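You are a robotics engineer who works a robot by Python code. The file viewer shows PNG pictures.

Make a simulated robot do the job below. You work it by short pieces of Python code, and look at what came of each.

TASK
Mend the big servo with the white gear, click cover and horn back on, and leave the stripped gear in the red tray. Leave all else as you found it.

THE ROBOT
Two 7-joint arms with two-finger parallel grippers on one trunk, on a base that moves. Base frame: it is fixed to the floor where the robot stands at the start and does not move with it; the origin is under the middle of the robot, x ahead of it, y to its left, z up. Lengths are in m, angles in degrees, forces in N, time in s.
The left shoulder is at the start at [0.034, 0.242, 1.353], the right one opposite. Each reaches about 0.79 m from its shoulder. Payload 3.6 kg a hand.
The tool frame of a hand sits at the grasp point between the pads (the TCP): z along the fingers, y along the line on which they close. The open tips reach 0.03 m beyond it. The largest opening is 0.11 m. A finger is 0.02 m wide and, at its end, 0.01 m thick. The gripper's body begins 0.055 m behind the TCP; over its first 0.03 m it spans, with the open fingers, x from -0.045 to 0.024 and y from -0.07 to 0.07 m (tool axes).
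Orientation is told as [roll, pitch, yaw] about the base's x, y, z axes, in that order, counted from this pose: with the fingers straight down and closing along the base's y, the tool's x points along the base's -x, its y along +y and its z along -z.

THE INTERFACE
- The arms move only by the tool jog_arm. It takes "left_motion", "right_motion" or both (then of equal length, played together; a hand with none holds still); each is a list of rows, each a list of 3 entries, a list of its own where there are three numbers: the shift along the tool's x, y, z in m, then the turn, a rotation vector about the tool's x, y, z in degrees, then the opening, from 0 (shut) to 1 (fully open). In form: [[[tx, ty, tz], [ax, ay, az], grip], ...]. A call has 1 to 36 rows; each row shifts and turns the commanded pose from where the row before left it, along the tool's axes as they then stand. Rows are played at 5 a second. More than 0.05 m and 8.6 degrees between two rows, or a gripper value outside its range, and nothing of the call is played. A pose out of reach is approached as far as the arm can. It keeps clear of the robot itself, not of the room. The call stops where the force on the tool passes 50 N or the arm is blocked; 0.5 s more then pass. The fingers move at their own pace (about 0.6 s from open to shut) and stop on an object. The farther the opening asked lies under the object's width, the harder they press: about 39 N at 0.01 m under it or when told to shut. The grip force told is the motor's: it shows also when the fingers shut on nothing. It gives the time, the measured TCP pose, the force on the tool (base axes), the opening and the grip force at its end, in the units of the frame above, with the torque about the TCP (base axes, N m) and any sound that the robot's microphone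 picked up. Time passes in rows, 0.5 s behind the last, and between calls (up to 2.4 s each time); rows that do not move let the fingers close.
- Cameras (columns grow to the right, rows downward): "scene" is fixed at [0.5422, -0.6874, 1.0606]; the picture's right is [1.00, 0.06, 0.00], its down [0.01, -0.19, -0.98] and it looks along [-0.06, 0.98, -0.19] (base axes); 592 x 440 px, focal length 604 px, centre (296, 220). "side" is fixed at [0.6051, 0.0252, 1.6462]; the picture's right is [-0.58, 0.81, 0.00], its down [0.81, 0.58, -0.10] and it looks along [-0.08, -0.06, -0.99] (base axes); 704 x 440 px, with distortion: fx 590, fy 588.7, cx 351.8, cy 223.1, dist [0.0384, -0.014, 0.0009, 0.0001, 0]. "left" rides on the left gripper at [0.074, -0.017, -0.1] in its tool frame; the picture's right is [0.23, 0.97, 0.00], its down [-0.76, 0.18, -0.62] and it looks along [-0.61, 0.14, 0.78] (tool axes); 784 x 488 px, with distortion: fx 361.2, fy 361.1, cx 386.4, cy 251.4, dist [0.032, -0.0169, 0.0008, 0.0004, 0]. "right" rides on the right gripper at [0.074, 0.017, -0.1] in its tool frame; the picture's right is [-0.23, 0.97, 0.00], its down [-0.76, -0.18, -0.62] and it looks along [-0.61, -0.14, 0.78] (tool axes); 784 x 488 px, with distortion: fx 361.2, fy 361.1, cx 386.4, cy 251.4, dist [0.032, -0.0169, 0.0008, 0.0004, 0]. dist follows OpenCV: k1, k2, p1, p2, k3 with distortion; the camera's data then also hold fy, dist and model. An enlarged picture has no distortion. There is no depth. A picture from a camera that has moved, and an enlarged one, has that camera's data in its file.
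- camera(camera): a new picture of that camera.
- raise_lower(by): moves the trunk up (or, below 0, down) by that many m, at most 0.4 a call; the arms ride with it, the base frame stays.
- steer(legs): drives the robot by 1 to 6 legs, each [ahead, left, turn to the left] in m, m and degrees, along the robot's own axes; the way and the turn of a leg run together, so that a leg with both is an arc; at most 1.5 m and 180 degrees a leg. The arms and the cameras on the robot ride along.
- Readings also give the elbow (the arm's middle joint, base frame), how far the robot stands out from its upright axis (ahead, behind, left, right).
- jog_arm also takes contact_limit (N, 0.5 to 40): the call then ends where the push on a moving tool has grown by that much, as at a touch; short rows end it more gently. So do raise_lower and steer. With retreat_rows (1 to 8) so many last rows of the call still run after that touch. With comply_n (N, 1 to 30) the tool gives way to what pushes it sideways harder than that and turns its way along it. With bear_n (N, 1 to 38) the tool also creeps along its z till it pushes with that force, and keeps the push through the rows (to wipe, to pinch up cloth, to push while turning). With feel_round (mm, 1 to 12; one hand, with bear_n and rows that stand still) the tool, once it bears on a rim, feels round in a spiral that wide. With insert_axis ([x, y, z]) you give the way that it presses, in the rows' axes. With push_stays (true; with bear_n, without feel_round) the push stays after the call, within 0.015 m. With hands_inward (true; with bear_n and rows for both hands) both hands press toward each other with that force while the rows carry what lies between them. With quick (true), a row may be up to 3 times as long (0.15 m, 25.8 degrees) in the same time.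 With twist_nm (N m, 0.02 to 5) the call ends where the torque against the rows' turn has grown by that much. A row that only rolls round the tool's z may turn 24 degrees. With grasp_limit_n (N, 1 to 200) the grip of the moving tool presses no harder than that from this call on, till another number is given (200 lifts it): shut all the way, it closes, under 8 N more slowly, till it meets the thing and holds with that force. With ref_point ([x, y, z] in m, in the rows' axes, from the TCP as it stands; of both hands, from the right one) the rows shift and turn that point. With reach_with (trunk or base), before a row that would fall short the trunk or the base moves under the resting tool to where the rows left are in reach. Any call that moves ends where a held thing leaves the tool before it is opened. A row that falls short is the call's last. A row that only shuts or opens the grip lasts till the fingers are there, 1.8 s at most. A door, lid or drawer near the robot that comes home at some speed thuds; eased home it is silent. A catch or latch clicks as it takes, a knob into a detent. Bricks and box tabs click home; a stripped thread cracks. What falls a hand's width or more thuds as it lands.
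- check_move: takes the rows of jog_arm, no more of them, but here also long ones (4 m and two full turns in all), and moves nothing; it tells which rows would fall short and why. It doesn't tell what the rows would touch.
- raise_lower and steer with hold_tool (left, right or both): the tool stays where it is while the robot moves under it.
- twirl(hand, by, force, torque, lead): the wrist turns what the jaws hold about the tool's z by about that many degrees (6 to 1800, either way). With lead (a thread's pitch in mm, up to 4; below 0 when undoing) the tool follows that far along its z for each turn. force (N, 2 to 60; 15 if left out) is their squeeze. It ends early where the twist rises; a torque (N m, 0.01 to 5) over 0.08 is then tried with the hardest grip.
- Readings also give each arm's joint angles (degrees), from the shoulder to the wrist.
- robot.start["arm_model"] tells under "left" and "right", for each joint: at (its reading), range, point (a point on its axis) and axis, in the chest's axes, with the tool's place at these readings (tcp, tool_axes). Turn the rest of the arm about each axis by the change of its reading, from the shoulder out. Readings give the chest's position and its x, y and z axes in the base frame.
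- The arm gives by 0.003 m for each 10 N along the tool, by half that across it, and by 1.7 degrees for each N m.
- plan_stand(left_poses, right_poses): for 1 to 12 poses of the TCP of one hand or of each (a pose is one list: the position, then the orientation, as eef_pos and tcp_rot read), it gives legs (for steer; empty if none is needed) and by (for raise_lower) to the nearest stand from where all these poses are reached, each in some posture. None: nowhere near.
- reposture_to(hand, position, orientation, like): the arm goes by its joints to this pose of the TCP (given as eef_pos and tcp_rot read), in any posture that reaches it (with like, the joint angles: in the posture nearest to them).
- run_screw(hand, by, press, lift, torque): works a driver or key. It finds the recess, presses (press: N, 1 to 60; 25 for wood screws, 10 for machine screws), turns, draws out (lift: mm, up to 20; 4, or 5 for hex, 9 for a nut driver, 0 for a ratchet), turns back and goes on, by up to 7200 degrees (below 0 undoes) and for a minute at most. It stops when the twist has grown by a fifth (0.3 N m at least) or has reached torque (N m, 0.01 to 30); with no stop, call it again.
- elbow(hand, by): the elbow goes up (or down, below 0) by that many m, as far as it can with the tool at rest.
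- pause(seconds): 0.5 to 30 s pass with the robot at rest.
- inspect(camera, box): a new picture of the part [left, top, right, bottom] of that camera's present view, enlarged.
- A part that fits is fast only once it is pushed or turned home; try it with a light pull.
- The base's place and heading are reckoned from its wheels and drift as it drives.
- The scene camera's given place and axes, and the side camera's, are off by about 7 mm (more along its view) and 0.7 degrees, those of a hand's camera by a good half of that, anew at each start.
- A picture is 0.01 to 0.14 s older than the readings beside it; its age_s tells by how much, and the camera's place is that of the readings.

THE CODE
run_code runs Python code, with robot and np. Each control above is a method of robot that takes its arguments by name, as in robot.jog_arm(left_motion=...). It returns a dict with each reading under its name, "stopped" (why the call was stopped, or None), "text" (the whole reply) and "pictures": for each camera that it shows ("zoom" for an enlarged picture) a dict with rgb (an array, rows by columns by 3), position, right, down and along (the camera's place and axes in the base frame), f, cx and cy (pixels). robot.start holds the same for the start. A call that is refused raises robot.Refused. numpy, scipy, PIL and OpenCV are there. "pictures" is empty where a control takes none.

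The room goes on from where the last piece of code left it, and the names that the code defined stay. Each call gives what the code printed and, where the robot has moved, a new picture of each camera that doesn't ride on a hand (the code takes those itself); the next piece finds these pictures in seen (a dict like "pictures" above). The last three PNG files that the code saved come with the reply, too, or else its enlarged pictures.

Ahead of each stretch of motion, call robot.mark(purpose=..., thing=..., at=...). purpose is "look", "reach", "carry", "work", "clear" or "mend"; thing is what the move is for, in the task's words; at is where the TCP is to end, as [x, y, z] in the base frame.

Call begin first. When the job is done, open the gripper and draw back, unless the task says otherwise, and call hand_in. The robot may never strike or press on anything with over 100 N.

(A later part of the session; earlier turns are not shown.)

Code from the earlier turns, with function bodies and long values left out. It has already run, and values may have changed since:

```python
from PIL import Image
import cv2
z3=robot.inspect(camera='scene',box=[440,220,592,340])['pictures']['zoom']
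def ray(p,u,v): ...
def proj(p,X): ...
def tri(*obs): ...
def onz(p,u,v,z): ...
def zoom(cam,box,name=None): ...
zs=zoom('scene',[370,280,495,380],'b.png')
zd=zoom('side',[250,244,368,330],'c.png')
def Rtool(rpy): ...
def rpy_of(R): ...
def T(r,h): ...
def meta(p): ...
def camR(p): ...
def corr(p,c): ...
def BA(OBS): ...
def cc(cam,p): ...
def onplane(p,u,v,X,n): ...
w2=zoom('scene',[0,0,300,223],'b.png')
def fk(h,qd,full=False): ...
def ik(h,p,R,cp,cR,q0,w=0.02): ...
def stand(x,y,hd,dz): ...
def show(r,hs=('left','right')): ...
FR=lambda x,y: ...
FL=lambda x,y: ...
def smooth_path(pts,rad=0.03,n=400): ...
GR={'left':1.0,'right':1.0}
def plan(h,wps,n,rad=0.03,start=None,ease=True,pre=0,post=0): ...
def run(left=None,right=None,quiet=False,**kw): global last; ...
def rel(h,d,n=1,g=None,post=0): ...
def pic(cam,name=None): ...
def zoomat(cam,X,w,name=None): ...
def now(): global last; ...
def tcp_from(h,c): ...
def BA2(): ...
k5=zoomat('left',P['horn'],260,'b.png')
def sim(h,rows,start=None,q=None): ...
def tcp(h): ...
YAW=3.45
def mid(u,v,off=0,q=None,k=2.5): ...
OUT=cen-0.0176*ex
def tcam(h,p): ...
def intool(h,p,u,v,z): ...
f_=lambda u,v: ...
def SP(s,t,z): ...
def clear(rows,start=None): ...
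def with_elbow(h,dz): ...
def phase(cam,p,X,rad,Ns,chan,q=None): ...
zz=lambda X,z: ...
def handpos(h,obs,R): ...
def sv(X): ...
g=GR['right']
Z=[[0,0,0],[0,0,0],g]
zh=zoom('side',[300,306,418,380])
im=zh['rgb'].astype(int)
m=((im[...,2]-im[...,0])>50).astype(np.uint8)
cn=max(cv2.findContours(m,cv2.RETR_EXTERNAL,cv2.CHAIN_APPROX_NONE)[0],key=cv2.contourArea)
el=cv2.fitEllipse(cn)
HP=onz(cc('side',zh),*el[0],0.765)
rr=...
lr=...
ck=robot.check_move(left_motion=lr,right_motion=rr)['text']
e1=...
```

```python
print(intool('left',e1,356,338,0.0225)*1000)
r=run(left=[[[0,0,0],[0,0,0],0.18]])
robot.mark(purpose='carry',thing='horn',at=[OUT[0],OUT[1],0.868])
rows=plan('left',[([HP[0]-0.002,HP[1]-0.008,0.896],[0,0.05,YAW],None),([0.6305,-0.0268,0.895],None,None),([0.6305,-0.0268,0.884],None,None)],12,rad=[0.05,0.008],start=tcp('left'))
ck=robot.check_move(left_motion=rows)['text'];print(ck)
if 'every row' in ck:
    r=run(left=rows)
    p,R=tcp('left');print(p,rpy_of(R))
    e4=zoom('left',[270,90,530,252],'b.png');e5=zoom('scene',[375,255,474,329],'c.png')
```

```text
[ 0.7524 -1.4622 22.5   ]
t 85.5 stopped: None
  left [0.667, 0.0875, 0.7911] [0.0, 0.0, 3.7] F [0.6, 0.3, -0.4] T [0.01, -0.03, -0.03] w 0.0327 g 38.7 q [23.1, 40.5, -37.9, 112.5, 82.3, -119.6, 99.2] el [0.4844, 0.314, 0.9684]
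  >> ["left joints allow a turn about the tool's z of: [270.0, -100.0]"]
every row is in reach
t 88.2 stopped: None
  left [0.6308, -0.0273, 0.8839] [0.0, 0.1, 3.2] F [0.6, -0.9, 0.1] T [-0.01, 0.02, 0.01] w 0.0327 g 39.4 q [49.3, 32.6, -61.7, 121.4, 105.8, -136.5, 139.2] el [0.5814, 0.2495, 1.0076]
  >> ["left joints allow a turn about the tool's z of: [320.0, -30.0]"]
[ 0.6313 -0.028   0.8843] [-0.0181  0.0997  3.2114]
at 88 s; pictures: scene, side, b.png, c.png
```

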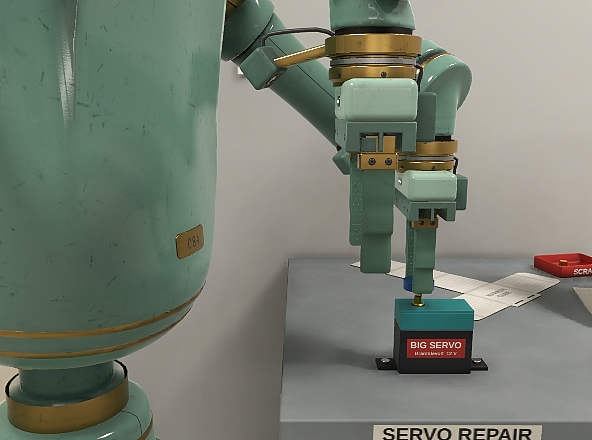

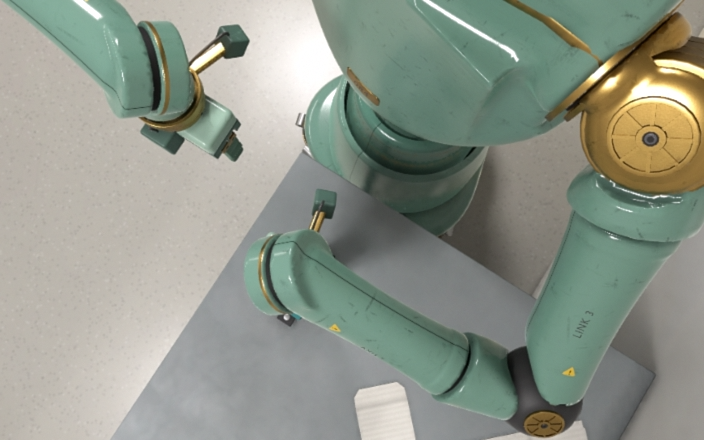

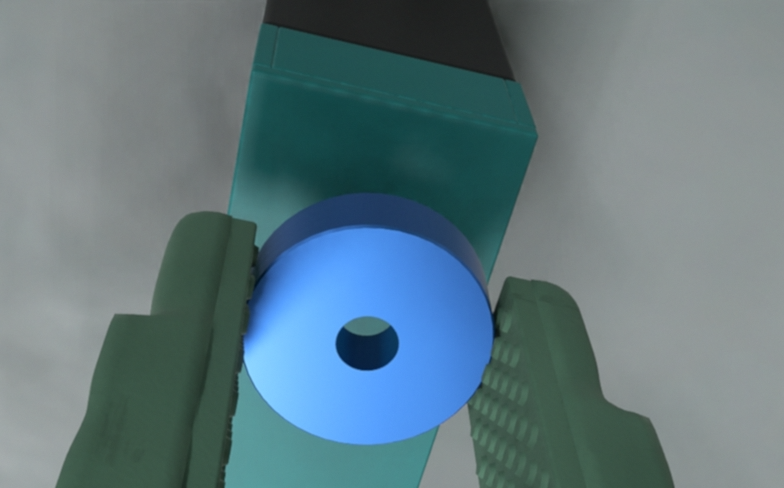

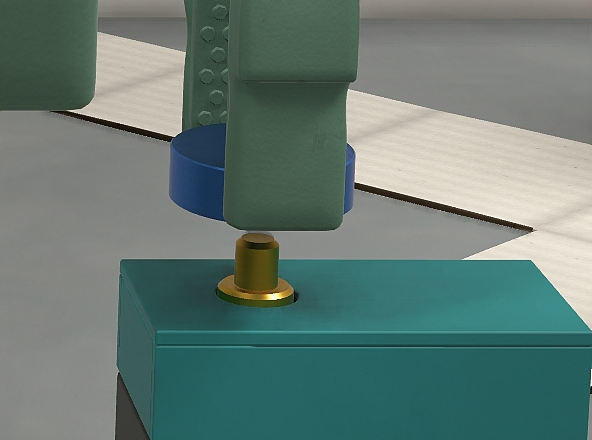

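```python
q=cc('scene',e5);print('horn',sv(mid(262.3,170,0,q,1)),'shaft',sv(mid(257.5,247,0,q,1)))
for nme,p_,a,b,hole,z,hz in(('ref',k5,(262,10),(577,76),(389,240),0.8661,0.0205),('now',e4,(252,70),(537,138),(367,343.5),0.8841,0.0222)):
    A=intool('left',p_,*a,z-0.833);B=intool('left',p_,*b,z-0.833);H=intool('left',p_,*hole,hz);print(nme,A*1000,B*1000,H*1000,((A+B)/2-H)*1000)
```

```text
horn [-17.42   0.   857.64] shaft [-17.71   0.   842.57]
ref [ 20.7653 -21.4751  33.1   ] [21.4051 20.3851 33.1   ] [-1.1648  0.2095 20.5   ] [22.25   -0.7545 12.6   ]
now [ 22.4449 -21.2149  51.1   ] [22.2316 20.3422 51.1   ] [ 0.4356  0.1116 22.2   ] [21.9026 -0.5479 28.9   ]
at 88 s; pictures: none, as the robot has not moved
```

```python
robot.mark(purpose='work',thing='horn',at=[OUT[0],OUT[1],0.868])
g=GR['left'];Z=[[0,0,0],[0,0,0],g]
r=run(left=[[[0,0.0002,0.003],[0,0,0],g]]+[[[0,0,0.0035],[0,0,0],g] for _ in range(5)],contact_limit=14)
p,R=tcp('left');print(p,rpy_of(R))
e6=zoom('left',[270,90,530,252],'b.png');e7=zoom('scene',[375,255,474,329],'c.png')
```

```text
t 89.7 stopped: None
  left [0.6317, -0.0272, 0.8672] [0.0, -0.2, 3.2] F [2.3, 1.5, 9.9] T [0.07, 0.0, -0.02] w 0.0327 g 38.9 q [46.3, 32.0, -61.0, 119.9, 101.1, -134.8, 135.8] el [0.5684, 0.2516, 0.9932]
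  >> ["left joints allow a turn about the tool's z of: [310.0, -40.0]", 'heard: snap']
[ 0.632  -0.0273  0.8678] [-0.0596 -0.1855  3.1985]
at 90 s; pictures: scene, side, b.png, c.png
```

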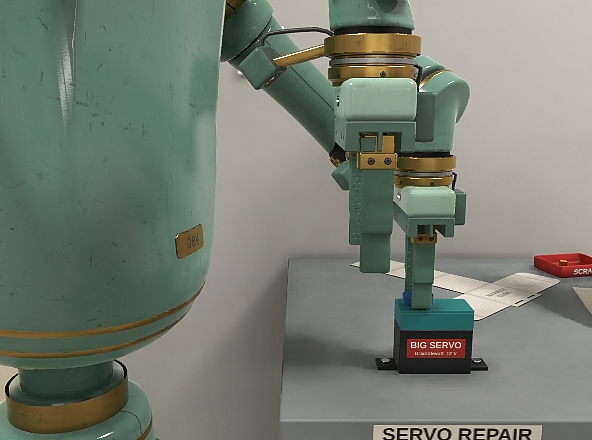

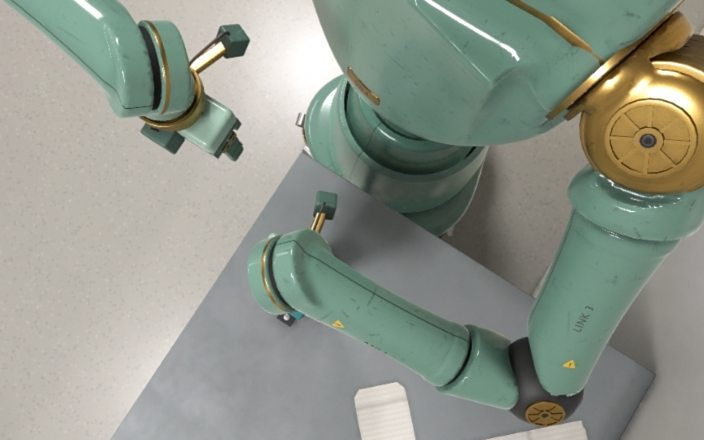

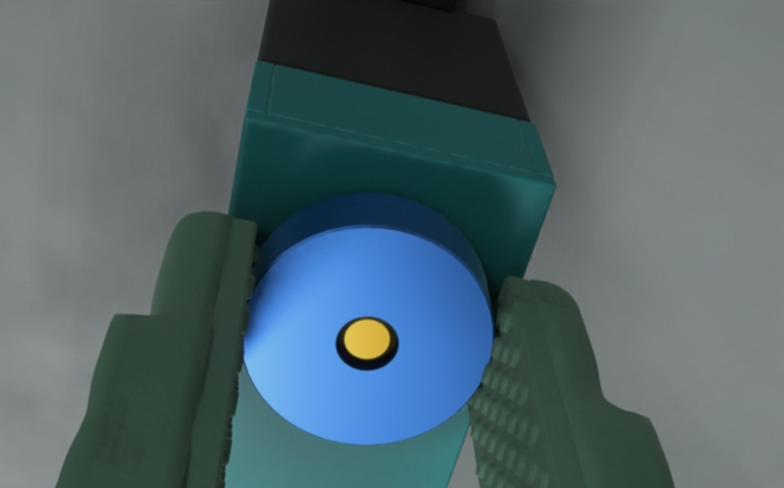

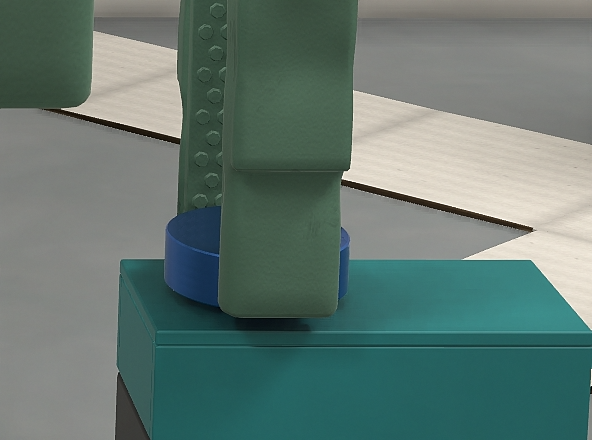

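```python
r=run(left=[[[0,0,-0.0032],[0,0,0],g],[[0,0,-0.0023],[0,0,0],g],Z,Z])
e8=zoom('scene',[375,255,474,329],'c.png');e9=zoom('left',[270,90,530,252],'b.png')
```

```text
t 90.6 stopped: None
  left [0.6308, -0.0261, 0.8692] [0.1, -0.1, 3.2] F [1.2, 0.2, -2.3] T [0.02, -0.05, 0.05] w 0.0327 g 38.5 q [46.6, 32.2, -61.3, 120.2, 101.5, -134.8, 136.1] el [0.5717, 0.2501, 0.9951]
  >> ["left joints allow a turn about the tool's z of: [320.0, -40.0]"]
at 91 s; pictures: scene, side, c.png, b.png
```

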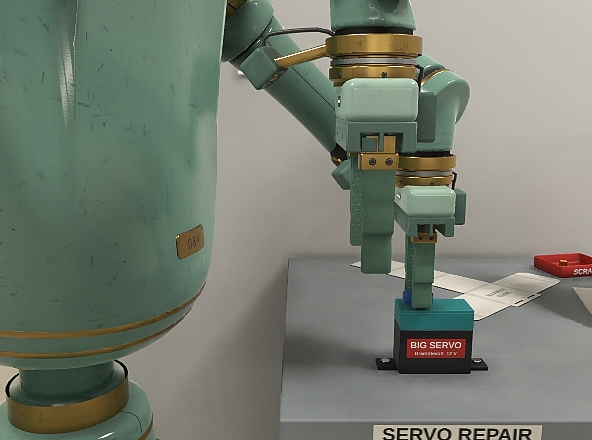

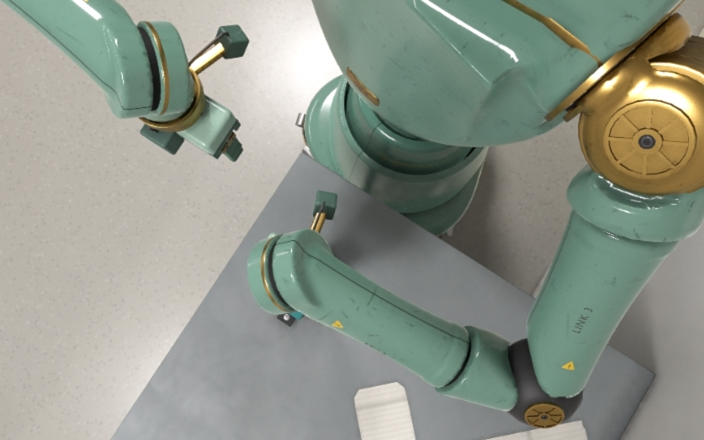

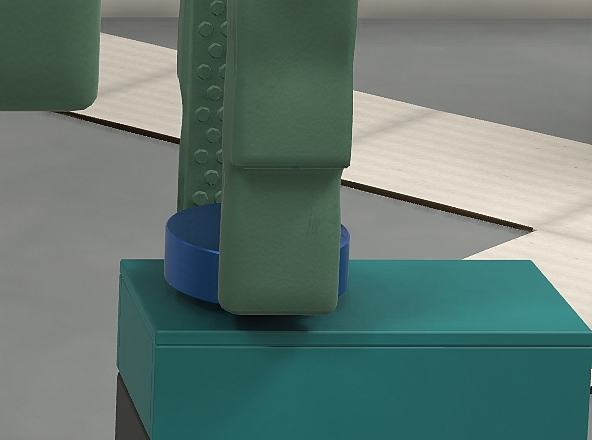

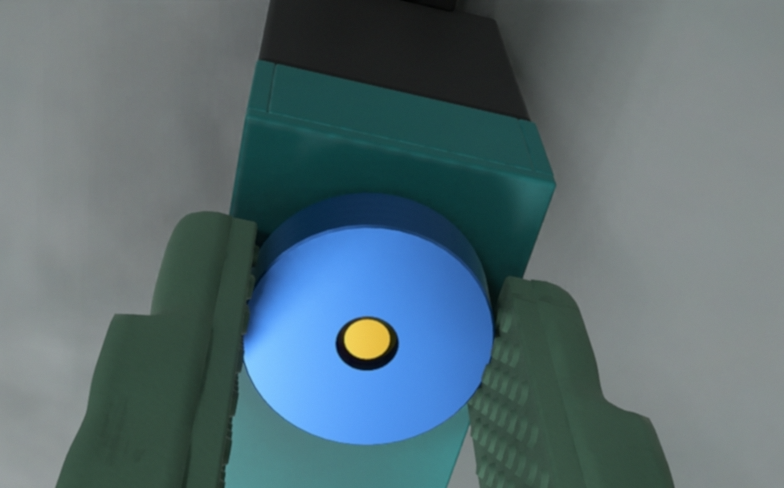

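```python
robot.mark(purpose='clear',thing='horn',at=[0.70,0.10,0.93])
r=run(left=[[[0,0,0],[0,0,0],0.45]])
rows=plan('left',[([0.631,-0.0265,0.912],[0,0,YAW],0.5),([0.70,0.10,0.93],None,0.9)],9,rad=0.02,start=tcp('left'));sim('left',rows)
ck=robot.check_move(left_motion=rows)['text'];print(ck)
if 'every row' in ck:
    r=run(left=rows)
    fs=zoom('scene',[370,280,495,380]);fd=zoom('side',[250,244,368,330]);ft=zoom('scene',[440,220,592,340]);fw=zoom('scene',[0,0,300,223])
    Image.fromarray(np.hstack([zs['rgb'],fs['rgb']])).save('a.png');Image.fromarray(np.hstack([zd['rgb'],fd['rgb']])).save('b.png');Image.fromarray(np.vstack([np.hstack([z3['rgb'],ft['rgb']]),np.hstack([w2['rgb'],fw['rgb']])])).save('c.png')
```

```text
t 91.2 stopped: None
  left [0.6299, -0.0277, 0.8695] [0.0, -0.2, 3.1] F [1.0, 0.4, 0.0] T [-0.02, -0.01, -0.01] w 0.05 g 0.1 q [46.7, 32.2, -61.4, 120.2, 101.6, -134.8, 136.3] el [0.5719, 0.2503, 0.9974]
  >> ["left joints allow a turn about the tool's z of: [320.0, -40.0]"]
end q [  48.   52.  -45.  120.  115. -133.  117.] elbow end [0.556 0.343 1.057] max y 0.343 err 0.0
every row is in reach
t 93.4 stopped: None
  left [0.7008, 0.1011, 0.9305] [0.1, 0.0, 3.6] F [0.1, 0.2, 0.5] T [0.0, 0.0, 0.01] w 0.0973 g 0.0 q [47.6, 51.9, -44.6, 120.0, 115.4, -133.8, 117.7] el [0.5559, 0.3433, 1.0585]
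  >> ["left joints allow a turn about the tool's z of: [300.0, -60.0]"]
at 93 s; pictures: scene, side, a.png, b.png, c.png
```

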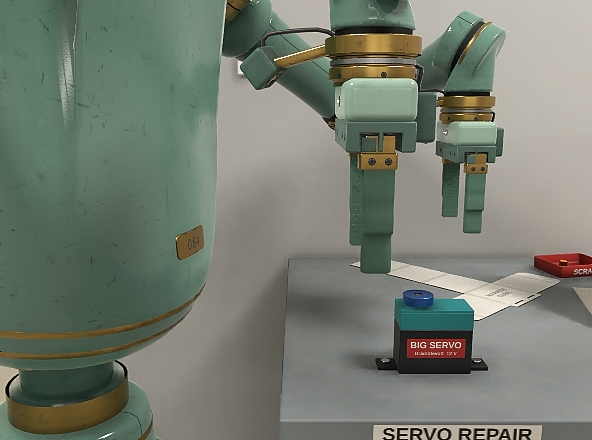

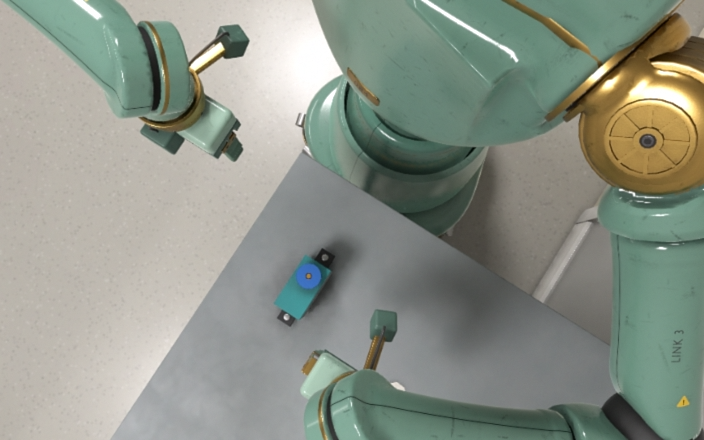

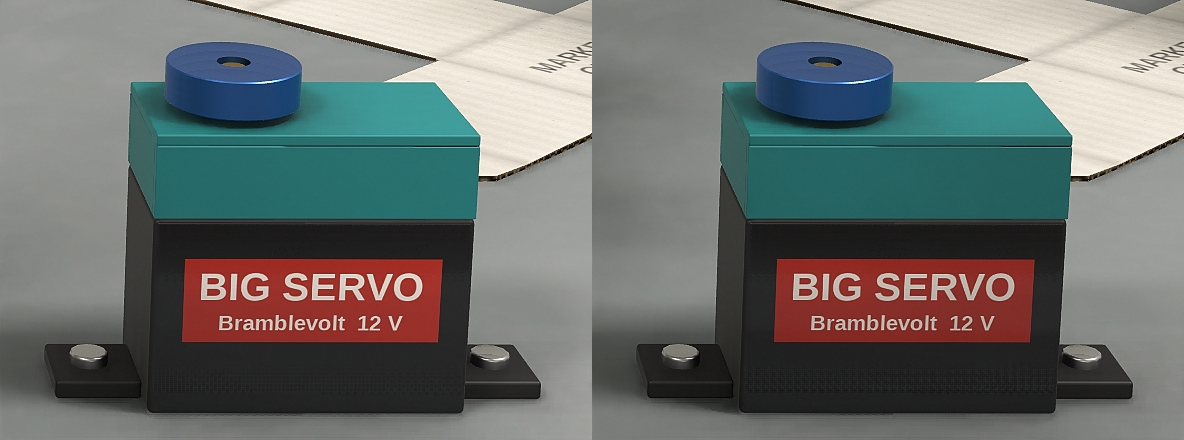

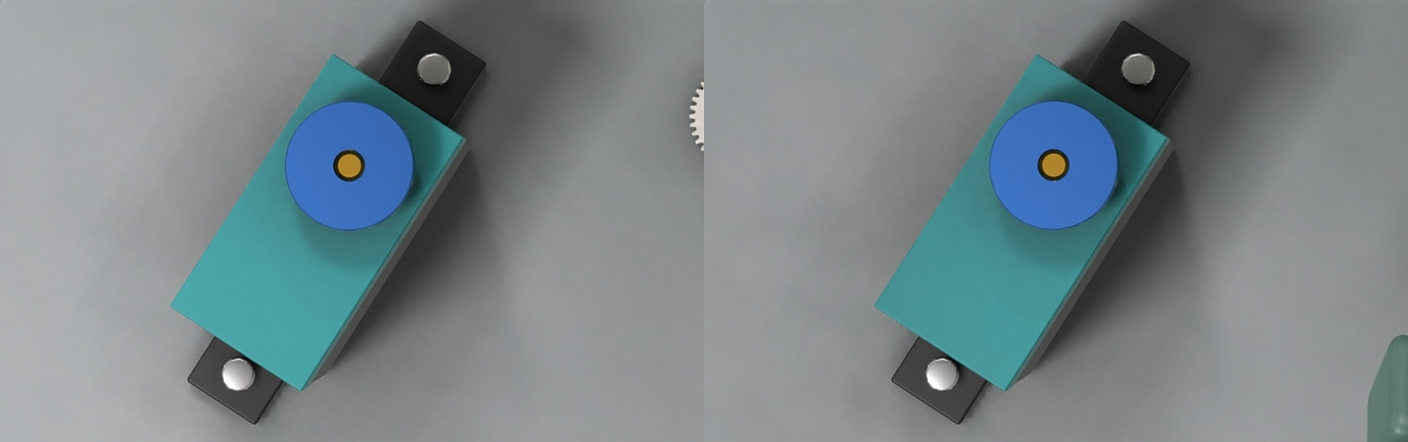

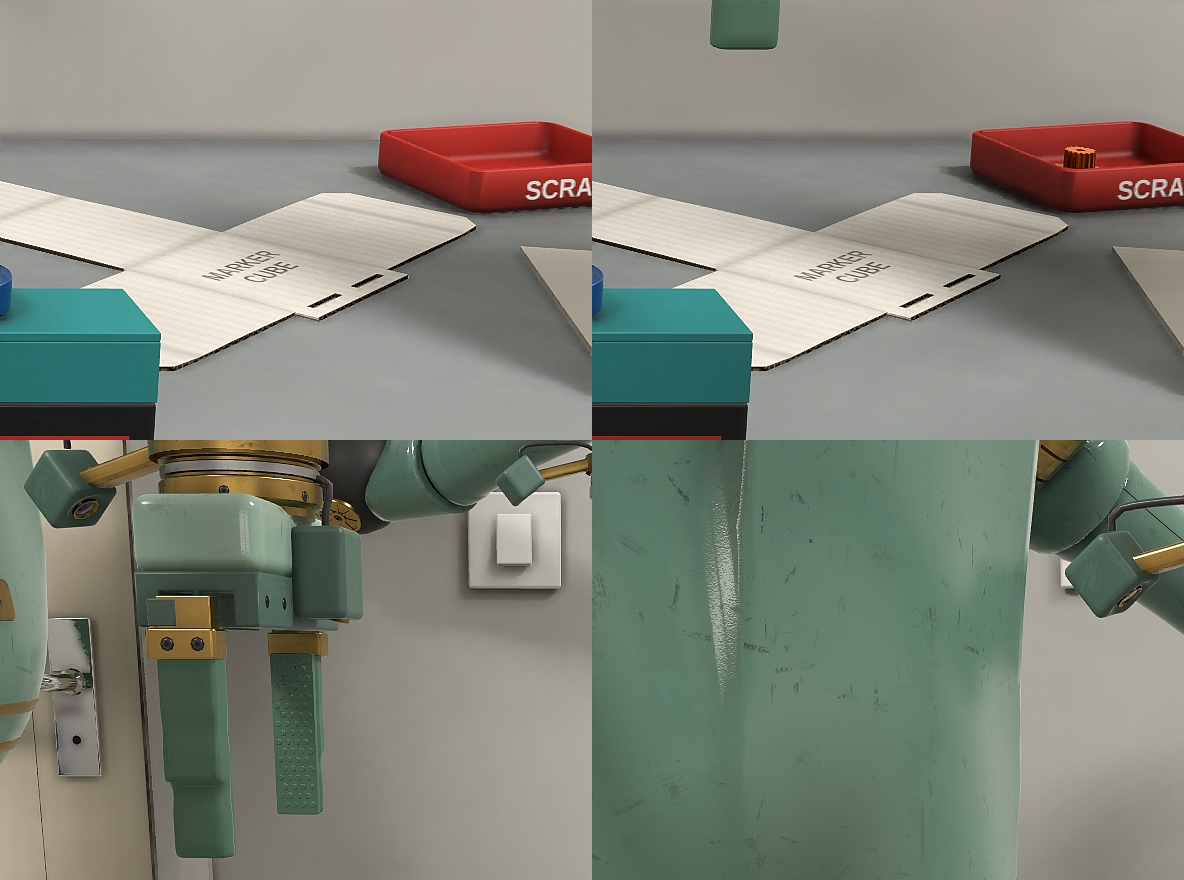

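Request:
hand_in()

```text
Handed in.
```

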